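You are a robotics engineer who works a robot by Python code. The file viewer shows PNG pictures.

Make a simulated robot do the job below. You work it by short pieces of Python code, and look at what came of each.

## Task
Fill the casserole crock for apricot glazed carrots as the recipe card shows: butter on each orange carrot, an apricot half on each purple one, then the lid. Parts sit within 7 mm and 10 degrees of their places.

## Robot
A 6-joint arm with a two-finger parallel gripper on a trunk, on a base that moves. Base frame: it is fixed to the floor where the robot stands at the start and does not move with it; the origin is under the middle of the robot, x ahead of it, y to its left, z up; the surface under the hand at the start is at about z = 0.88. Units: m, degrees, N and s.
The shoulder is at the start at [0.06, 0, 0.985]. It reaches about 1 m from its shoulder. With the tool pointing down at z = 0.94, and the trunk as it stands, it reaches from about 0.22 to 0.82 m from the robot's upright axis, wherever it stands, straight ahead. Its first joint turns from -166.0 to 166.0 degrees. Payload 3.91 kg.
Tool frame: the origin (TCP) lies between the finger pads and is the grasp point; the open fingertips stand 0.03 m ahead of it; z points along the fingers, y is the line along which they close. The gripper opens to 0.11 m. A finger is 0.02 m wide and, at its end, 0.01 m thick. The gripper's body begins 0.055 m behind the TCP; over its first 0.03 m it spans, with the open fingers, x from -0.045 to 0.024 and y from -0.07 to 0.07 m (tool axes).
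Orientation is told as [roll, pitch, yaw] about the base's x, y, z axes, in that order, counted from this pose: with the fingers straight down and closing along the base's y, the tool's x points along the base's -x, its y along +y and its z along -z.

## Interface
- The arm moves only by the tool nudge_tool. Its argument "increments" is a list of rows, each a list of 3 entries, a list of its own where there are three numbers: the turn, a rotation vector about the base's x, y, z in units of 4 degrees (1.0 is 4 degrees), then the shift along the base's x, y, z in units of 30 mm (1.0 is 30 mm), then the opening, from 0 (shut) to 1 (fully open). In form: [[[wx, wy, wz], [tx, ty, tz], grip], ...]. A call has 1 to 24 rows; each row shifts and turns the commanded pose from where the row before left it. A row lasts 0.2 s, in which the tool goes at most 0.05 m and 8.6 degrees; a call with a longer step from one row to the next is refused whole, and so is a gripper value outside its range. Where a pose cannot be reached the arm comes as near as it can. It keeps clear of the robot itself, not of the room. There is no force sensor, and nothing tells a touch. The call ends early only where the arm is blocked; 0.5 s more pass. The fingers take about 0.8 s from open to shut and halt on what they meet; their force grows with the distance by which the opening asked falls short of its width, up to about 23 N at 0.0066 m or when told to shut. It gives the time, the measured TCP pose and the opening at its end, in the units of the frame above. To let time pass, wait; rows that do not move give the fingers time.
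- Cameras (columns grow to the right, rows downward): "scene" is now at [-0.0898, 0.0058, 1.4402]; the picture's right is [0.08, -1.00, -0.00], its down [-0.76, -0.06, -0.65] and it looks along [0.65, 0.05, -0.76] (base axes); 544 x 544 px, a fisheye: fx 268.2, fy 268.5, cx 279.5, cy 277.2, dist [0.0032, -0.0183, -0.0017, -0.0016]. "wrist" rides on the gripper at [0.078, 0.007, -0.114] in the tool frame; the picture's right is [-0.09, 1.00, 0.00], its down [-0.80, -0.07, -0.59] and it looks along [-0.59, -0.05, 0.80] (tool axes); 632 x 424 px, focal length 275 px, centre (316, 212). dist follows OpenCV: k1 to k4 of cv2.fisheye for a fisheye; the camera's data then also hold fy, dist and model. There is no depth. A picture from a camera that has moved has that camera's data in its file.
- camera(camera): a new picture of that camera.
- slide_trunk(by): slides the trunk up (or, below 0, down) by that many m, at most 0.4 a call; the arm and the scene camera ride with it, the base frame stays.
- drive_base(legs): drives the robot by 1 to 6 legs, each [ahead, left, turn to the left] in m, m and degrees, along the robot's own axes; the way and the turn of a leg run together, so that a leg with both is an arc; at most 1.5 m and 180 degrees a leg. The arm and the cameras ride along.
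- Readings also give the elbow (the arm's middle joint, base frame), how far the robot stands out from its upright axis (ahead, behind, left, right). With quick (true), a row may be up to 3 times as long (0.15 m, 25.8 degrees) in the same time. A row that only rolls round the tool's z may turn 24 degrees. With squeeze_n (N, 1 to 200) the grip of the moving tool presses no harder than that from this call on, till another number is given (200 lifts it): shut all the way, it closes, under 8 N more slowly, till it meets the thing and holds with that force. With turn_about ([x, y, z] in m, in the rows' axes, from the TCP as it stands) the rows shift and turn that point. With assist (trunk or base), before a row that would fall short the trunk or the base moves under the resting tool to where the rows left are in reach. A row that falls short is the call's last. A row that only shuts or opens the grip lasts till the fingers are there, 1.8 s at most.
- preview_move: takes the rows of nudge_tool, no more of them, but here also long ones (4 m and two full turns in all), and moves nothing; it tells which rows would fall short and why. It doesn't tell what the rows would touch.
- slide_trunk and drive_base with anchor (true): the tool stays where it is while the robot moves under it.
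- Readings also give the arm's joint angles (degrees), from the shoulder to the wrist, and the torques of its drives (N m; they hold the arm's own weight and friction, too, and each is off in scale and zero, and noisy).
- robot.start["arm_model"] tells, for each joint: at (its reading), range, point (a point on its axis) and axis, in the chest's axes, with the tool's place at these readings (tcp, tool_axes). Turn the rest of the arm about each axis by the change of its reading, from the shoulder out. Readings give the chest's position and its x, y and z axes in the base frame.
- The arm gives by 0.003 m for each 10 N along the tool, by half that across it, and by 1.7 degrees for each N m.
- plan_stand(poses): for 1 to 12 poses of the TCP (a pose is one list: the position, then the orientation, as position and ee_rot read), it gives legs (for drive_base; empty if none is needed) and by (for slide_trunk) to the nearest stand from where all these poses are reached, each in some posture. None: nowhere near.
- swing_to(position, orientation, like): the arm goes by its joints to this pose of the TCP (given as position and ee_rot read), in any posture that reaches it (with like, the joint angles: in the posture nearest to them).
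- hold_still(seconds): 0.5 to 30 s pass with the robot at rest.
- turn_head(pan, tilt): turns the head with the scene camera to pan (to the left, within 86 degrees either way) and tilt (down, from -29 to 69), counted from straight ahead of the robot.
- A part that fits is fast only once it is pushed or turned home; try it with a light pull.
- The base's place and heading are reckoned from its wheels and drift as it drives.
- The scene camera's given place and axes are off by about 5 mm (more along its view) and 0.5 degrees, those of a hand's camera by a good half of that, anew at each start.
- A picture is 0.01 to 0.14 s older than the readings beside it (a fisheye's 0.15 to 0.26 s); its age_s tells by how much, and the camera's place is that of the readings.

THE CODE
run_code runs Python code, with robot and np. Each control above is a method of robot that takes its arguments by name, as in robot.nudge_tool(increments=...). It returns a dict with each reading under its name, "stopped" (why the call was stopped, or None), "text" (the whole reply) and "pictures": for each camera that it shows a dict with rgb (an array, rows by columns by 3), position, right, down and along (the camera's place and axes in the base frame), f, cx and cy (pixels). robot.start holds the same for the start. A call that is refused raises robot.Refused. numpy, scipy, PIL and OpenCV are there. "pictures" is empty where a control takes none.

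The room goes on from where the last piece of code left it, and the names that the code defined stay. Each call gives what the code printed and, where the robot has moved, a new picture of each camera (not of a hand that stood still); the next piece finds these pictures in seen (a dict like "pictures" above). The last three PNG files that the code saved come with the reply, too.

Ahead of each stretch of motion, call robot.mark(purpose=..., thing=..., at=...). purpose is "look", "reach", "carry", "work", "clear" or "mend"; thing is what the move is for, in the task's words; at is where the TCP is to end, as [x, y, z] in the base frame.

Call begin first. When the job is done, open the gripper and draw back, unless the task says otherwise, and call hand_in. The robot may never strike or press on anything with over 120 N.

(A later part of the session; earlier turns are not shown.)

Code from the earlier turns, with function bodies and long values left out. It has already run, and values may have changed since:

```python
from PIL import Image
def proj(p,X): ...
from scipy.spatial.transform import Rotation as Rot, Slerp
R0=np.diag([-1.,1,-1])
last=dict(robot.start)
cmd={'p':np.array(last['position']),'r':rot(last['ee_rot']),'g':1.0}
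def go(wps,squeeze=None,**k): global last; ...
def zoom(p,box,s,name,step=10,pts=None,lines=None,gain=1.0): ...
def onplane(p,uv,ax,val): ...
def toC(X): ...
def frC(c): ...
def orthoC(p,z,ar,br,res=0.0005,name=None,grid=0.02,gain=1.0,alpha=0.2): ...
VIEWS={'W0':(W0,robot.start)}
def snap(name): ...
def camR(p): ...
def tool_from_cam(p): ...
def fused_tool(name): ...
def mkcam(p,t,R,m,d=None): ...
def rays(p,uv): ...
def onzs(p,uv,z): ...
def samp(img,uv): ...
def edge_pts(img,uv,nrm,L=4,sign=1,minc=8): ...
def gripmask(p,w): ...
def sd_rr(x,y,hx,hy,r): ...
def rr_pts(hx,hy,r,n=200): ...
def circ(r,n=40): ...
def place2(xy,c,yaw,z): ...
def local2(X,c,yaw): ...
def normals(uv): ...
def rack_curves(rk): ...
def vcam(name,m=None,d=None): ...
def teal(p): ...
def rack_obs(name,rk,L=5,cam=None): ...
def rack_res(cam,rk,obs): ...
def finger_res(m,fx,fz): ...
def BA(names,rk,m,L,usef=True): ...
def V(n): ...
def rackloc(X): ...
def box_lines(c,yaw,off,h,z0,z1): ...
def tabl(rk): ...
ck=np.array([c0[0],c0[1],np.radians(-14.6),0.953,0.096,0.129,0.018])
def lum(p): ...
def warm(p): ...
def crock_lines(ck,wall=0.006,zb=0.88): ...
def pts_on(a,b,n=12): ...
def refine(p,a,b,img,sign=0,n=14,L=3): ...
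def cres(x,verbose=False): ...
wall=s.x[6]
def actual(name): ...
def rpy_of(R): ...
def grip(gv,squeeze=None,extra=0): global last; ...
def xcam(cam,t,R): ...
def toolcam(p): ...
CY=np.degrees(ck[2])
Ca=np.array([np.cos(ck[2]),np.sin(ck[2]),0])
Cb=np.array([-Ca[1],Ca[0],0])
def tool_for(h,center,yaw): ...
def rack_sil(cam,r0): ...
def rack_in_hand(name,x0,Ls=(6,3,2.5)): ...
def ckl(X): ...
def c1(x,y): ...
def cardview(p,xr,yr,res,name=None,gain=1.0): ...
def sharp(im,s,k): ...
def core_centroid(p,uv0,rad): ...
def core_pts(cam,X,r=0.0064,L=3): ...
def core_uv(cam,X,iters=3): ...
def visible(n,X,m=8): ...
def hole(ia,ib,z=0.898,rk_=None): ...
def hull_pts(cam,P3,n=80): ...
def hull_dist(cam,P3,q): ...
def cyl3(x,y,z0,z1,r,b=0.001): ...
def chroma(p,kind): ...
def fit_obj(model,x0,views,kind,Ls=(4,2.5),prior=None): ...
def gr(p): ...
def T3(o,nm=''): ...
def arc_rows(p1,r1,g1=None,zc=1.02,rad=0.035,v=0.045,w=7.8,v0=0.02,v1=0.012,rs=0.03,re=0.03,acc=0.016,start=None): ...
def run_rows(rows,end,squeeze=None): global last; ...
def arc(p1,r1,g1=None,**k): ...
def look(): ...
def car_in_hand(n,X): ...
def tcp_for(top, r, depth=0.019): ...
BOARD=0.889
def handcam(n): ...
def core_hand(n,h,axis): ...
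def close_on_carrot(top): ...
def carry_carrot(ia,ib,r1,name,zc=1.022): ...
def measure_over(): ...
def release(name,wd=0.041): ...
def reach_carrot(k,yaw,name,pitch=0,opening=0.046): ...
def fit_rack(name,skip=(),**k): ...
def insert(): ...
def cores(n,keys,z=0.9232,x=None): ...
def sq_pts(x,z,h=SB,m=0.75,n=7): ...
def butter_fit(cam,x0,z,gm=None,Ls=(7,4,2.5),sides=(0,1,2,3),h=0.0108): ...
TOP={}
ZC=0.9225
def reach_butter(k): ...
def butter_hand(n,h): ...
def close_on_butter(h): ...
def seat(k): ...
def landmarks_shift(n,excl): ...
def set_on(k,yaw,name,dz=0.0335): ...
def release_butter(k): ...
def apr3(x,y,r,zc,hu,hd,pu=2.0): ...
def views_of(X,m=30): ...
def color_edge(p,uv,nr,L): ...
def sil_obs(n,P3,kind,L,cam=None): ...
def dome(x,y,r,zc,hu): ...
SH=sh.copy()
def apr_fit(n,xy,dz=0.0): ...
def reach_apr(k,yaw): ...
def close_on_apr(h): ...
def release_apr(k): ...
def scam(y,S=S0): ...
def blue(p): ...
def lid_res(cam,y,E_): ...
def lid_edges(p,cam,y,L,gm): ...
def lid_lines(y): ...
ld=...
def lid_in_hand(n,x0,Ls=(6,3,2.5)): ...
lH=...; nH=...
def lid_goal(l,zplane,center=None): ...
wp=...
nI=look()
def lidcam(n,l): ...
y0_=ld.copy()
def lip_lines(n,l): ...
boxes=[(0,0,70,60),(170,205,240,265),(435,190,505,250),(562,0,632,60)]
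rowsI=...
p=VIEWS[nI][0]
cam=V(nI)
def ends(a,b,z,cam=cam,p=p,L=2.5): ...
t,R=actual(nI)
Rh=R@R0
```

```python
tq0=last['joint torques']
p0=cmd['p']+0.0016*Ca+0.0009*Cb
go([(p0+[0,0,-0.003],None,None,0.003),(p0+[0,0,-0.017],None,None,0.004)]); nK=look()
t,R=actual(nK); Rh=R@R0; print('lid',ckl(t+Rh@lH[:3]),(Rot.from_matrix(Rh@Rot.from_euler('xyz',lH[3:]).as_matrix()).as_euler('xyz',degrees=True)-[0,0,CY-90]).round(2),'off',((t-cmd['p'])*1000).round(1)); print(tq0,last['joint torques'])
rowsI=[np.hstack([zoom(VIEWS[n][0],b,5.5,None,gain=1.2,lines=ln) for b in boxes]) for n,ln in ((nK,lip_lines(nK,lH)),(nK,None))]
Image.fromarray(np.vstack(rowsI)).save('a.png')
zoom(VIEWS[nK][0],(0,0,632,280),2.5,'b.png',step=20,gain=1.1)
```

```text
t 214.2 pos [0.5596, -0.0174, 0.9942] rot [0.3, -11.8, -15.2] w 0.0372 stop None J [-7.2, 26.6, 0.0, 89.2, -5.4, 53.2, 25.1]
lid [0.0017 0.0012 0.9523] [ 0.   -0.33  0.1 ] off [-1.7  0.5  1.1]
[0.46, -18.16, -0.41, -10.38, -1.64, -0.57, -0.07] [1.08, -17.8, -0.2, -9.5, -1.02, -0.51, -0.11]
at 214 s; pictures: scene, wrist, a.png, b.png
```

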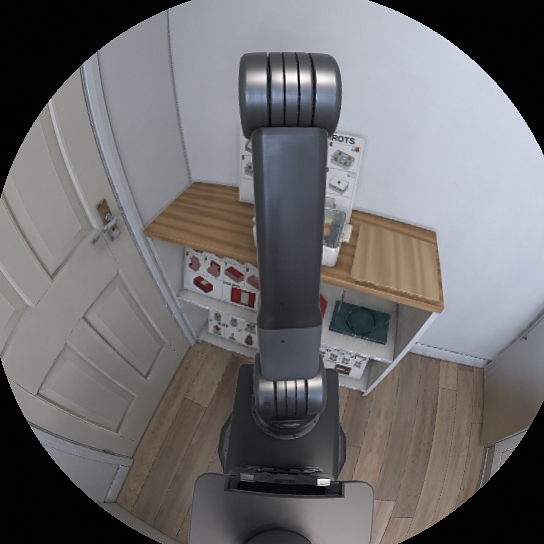

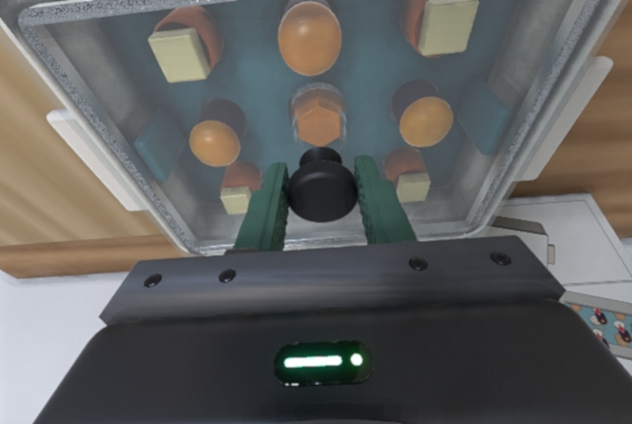

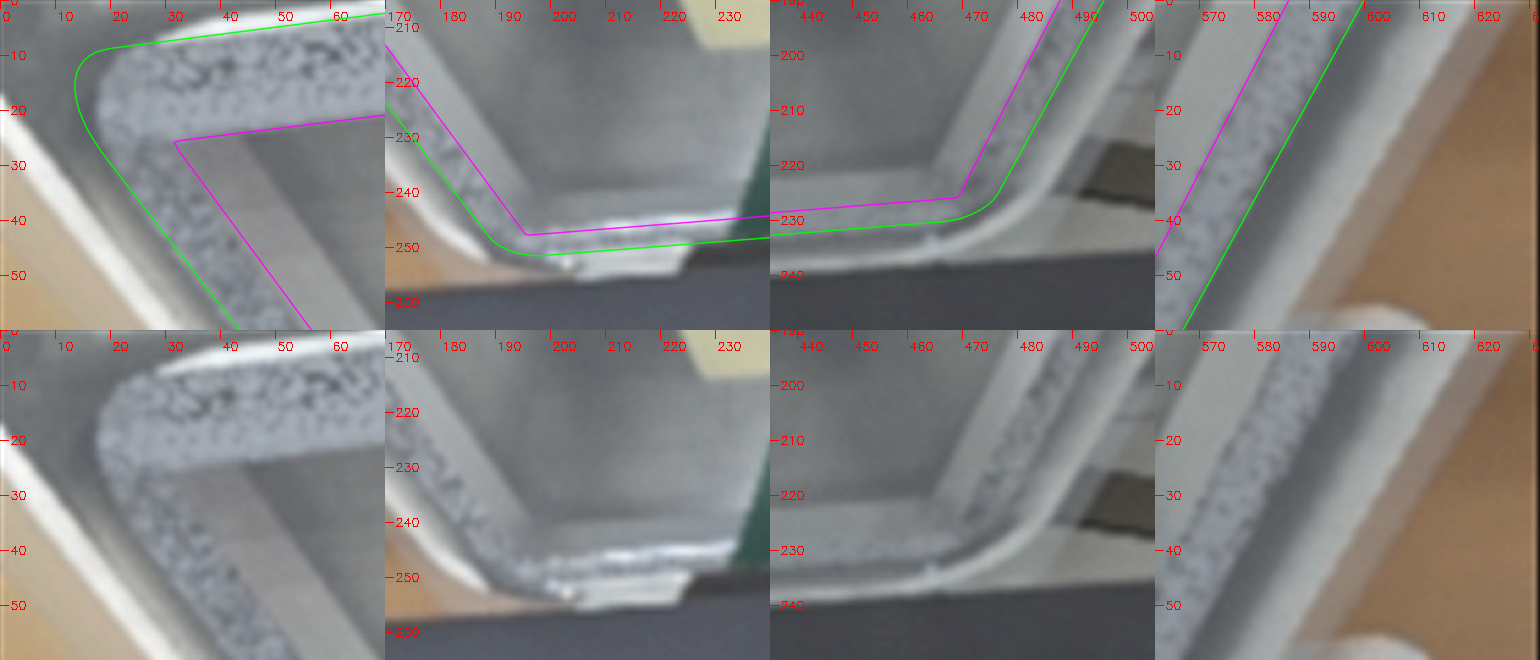

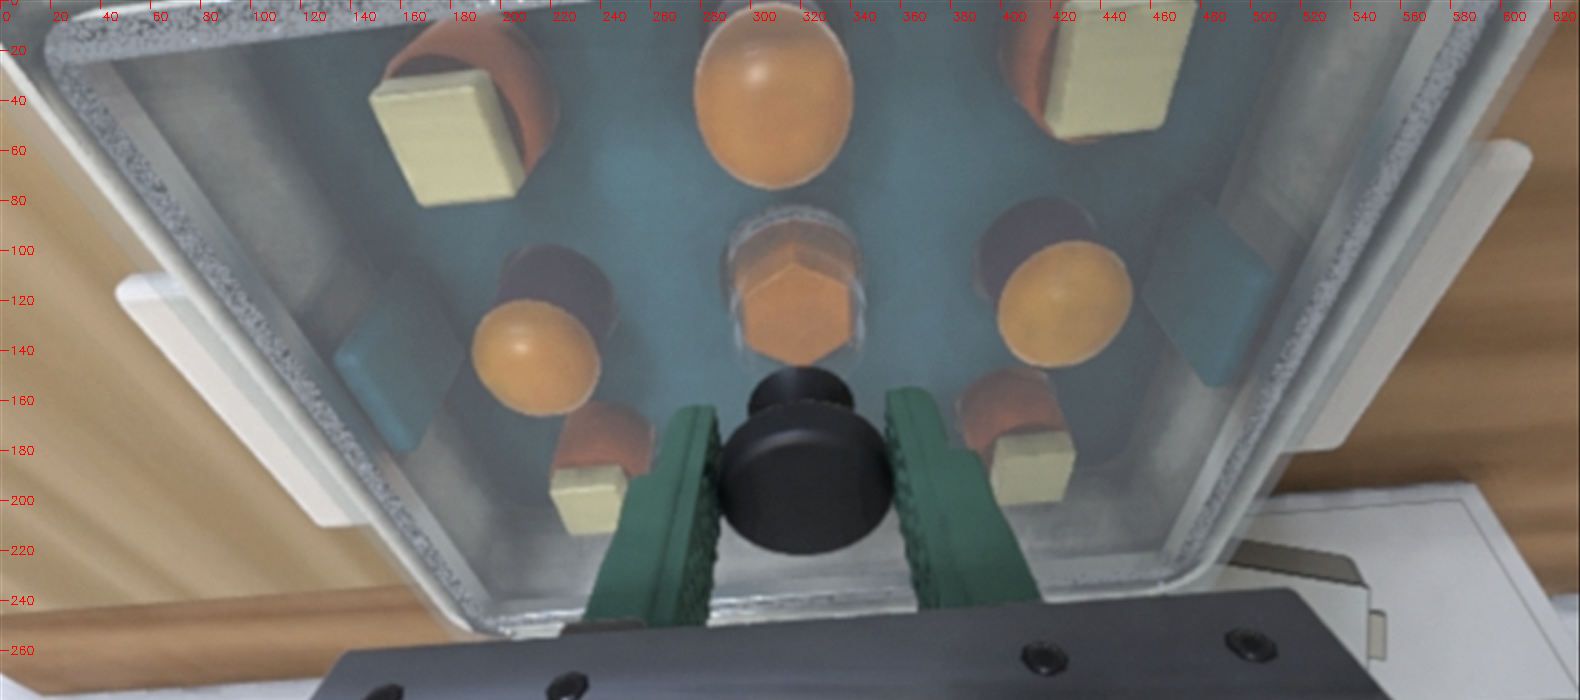

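```python
go([(cmd['p']+[0,0,-0.002],None,None,0.002)],ease=False); nM=look(); t,R=actual(nM); Rh=R@R0
print('lid',ckl(t+Rh@lH[:3]),'off',((t-cmd['p'])*1000).round(1),last['joint torques'])
robot.mark(purpose='clear',thing='lid',at=[0.45,-0.12,1.13])
grip(0.06/0.11); nN=look(); t,R=actual(nN); print(t,last['joint torques'])
rowsI=[np.hstack([zoom(VIEWS[n][0],b,5.5,None,gain=1.2) for b in boxes]) for n in (nK,nM,nN)]
Image.fromarray(np.vstack(rowsI)).save('a.png')
```

```text
t 214.8 pos [0.5597, -0.0177, 0.9942] rot [0.4, -11.9, -15.3] w 0.0372 stop None J [-7.2, 26.6, 0.0, 89.2, -5.4, 53.1, 25.1]
lid [0.0019 0.0011 0.9523] off [-1.5  0.2  3.1] [-0.54, -15.08, -0.39, -7.63, -0.8, -0.29, 0.1]
t 215.6 pos [0.5599, -0.017, 0.992] rot [0.6, -11.6, -15.2] w 0.0602 stop None J [-7.1, 26.8, 0.0, 89.3, -4.9, 52.9, 24.8]
[ 0.56000413 -0.01668346  0.99214547] [1.18, -16.29, -0.32, -7.89, -0.93, -0.15, -0.14]
at 216 s; pictures: scene, wrist, a.png
```

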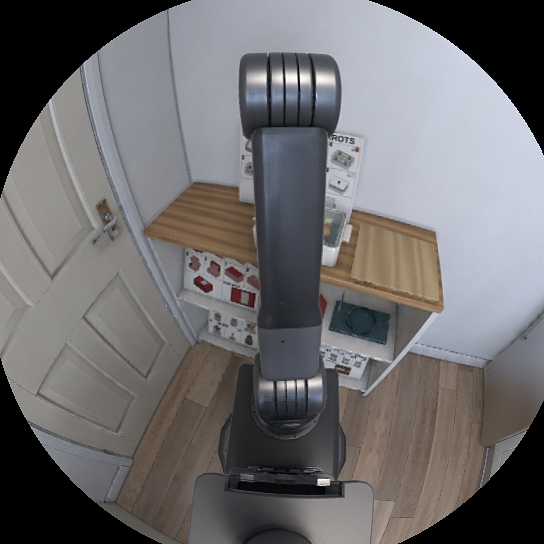

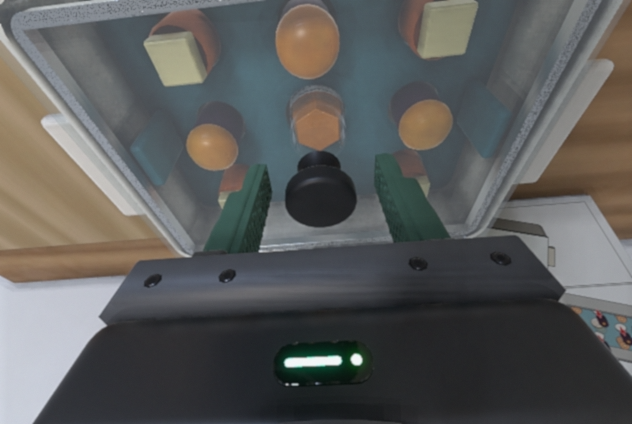

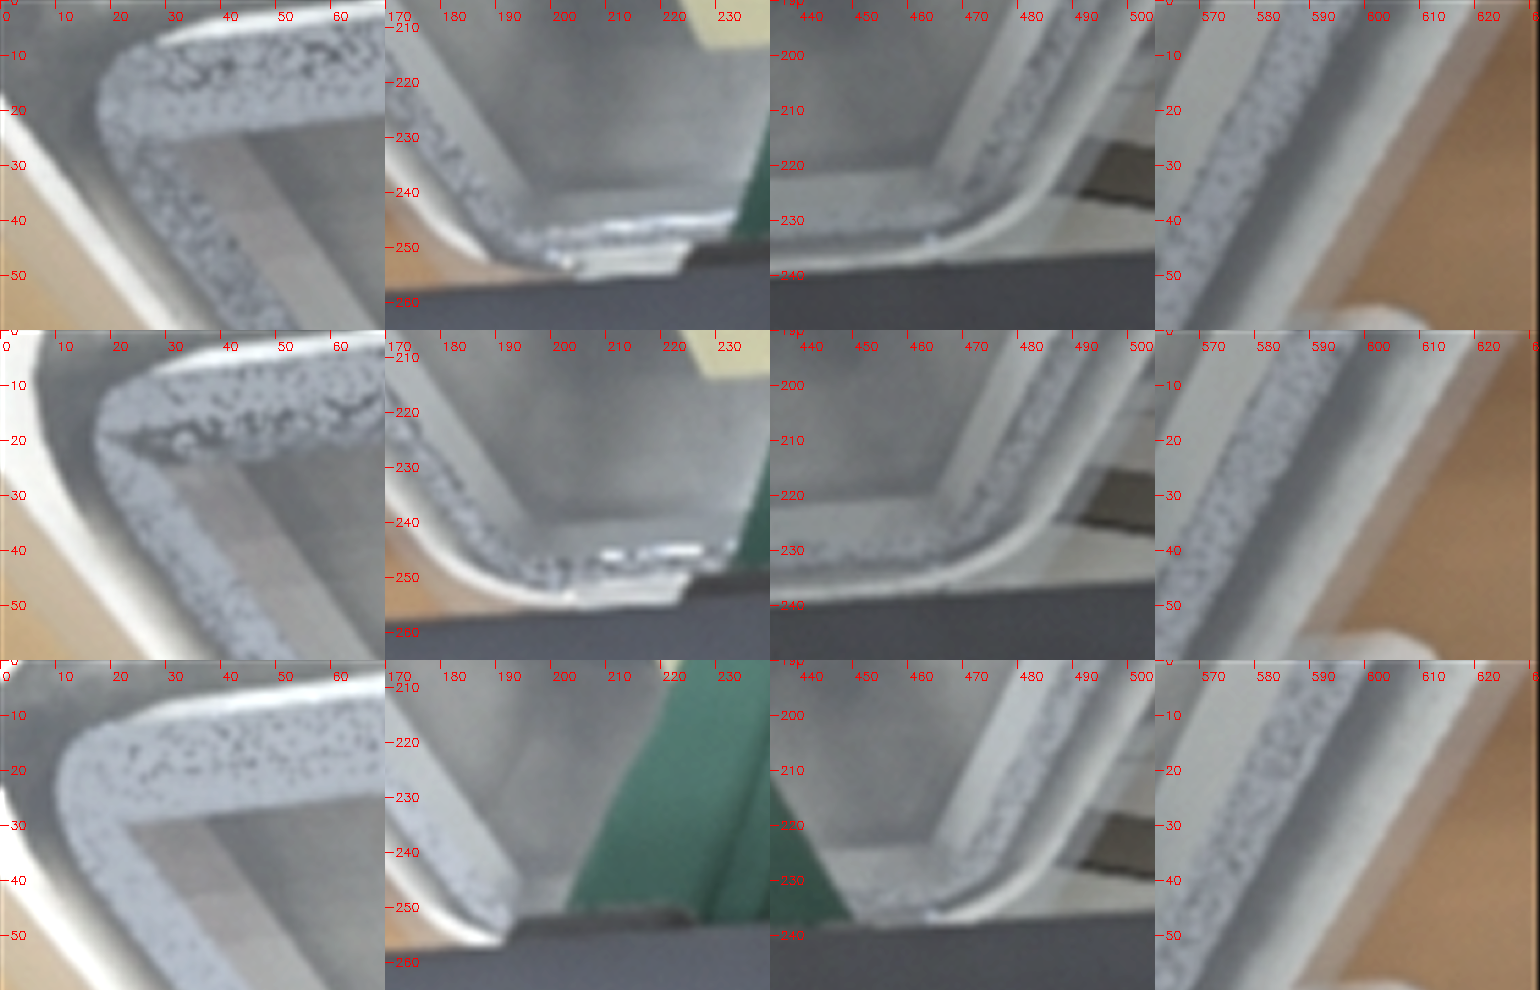

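```python
fin=np.r_[ck[:2],1.13]-0.055*Ca
robot.mark(purpose='clear',thing='lid',at=fin.tolist())
go([(cmd['p']+[0,0,0.04],None,None,0.02),(fin,[0,0,-15],1.0,0.03)]); nF=look(); p=VIEWS[nF][0]; cam=V(nF)
zoom(p,(160,20,480,260),4.5,'a.png',step=20,gain=1.1)
orthoC(cam,0.9545,(0.43,0.68),(-0.06,0.29),0.0003,'b.png',grid=0)
for k in [(-1,-1),(1,-1),(1,1),(-1,1)]:
    o=butter_fit(cam,[TOP[k][0],TOP[k][1],ck[2]],ZC+0.01,gripmask(p,0.11),Ls=(3,2.5)); print('butter',k,None if o is None else (ckl(np.r_[o[0][:2],0])[:2],(np.degrees(o[0][2])-CY).round(1),o[1:]))
for k in [(-1,0),(0,-1),(0,1),(1,0)]:
    x,e,ob=fit_obj(lambda x:dome(*x,*SH)+[0,0,ZC-BOARD],TOP[k][:2],[nF],'A',Ls=(3,2.5)); print('apricot',k,ckl(np.r_[x,0])[:2],round(e,2),len(ob[nF]))
```

```text
t 217.6 pos [0.5079, -0.0026, 1.1305] rot [0.0, -0.4, -15.2] w 0.1099 stop None J [-8.0, 17.8, 0.0, 75.9, -0.2, 85.9, 23.2]
butter (-1, -1) (array([-0.0544, -0.0676]), np.float64(-2.1), (np.float64(0.5224093407621474), 28))
butter (1, -1) (array([ 0.0561, -0.0707]), np.float64(-0.6), (np.float64(0.2423684072863277), 28))
butter (1, 1) (array([0.0581, 0.0716]), np.float64(-1.9), (np.float64(0.3273136597119492), 28))
butter (-1, 1) (array([-0.0549,  0.0694]), np.float64(-2.8), (np.float64(0.8224080195303671), 28))
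apricot (-1, 0) [-0.0539  0.0008] 0.61 79
apricot (0, -1) [ 0.0026 -0.0707] 0.45 79
apricot (0, 1) [0.0013 0.0713] 0.47 79
apricot (1, 0) [0.0574 0.0019] 0.52 50
at 218 s; pictures: scene, wrist, a.png, b.png
```

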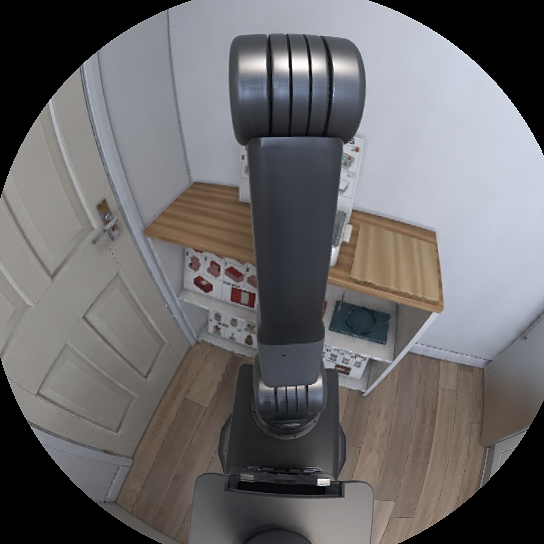

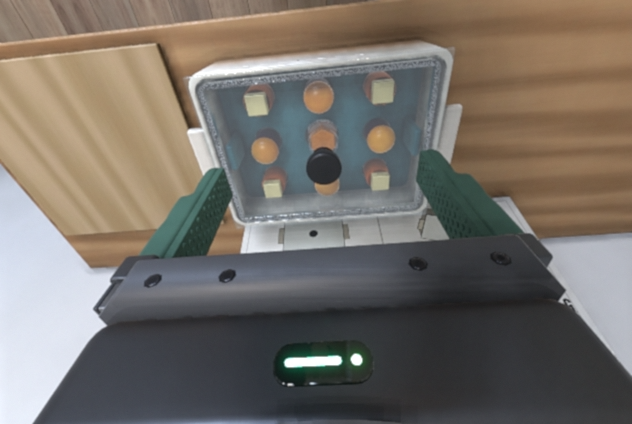

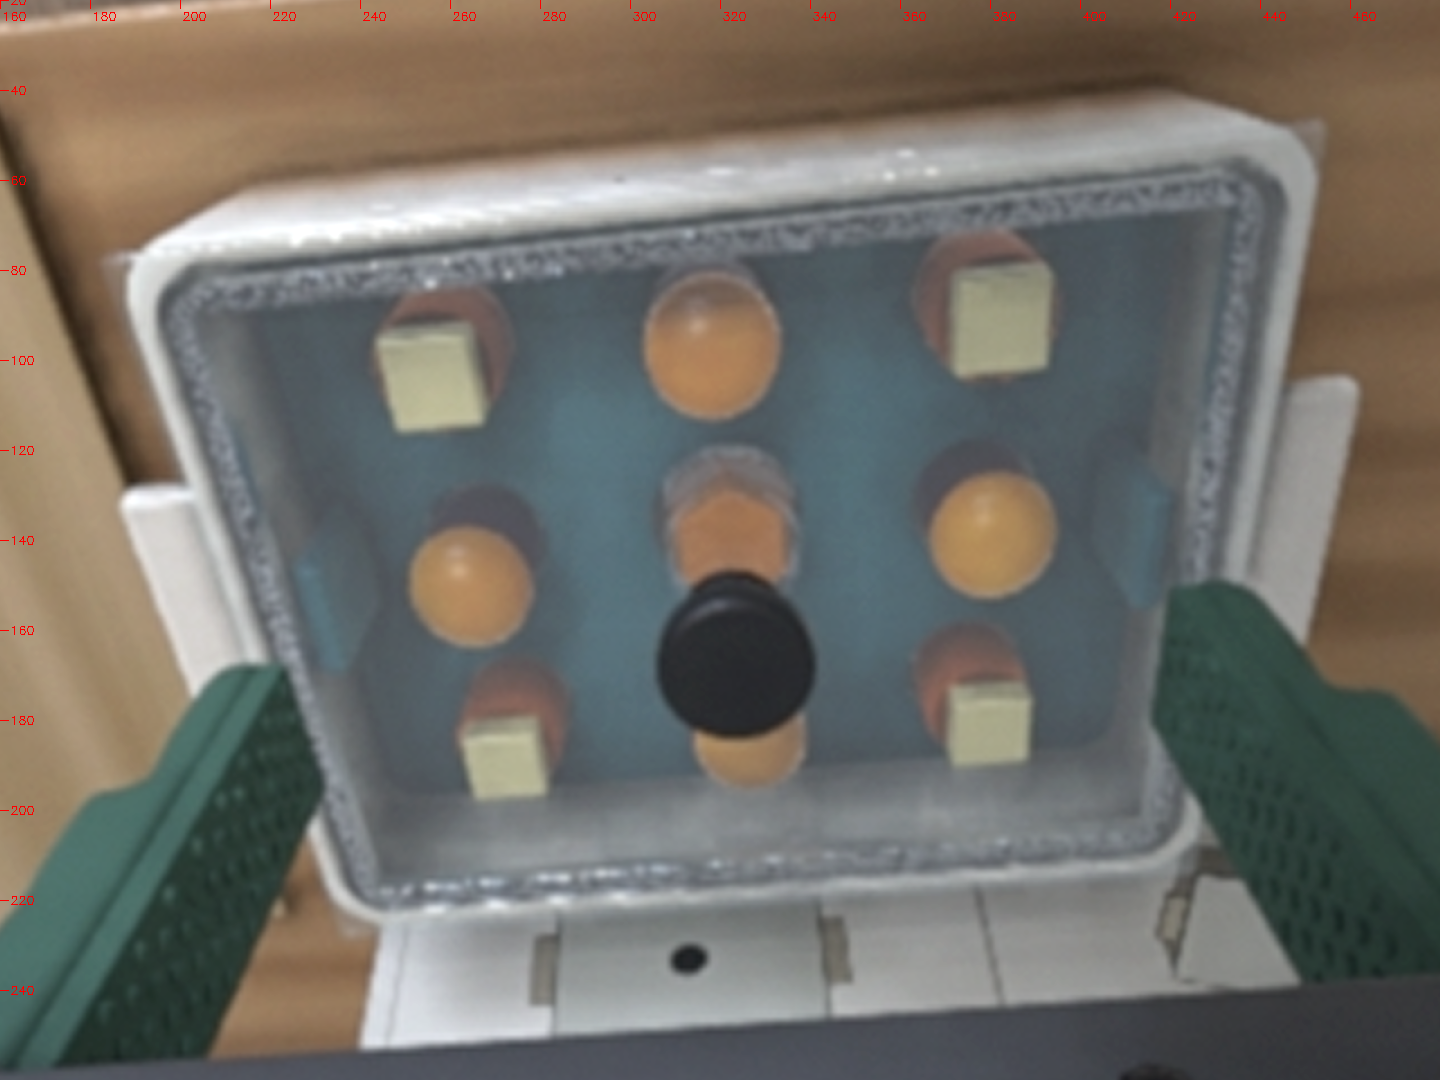

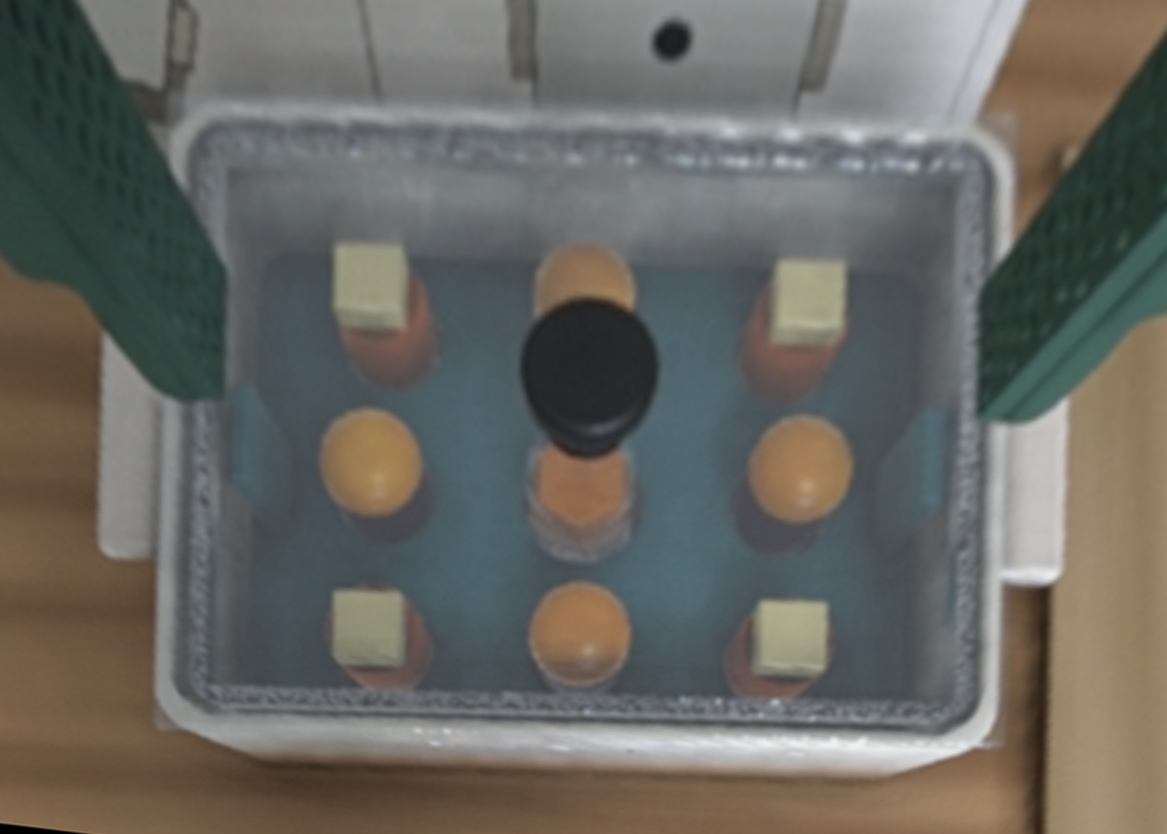

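Request:
hand_in()

```text
Handed in.
```

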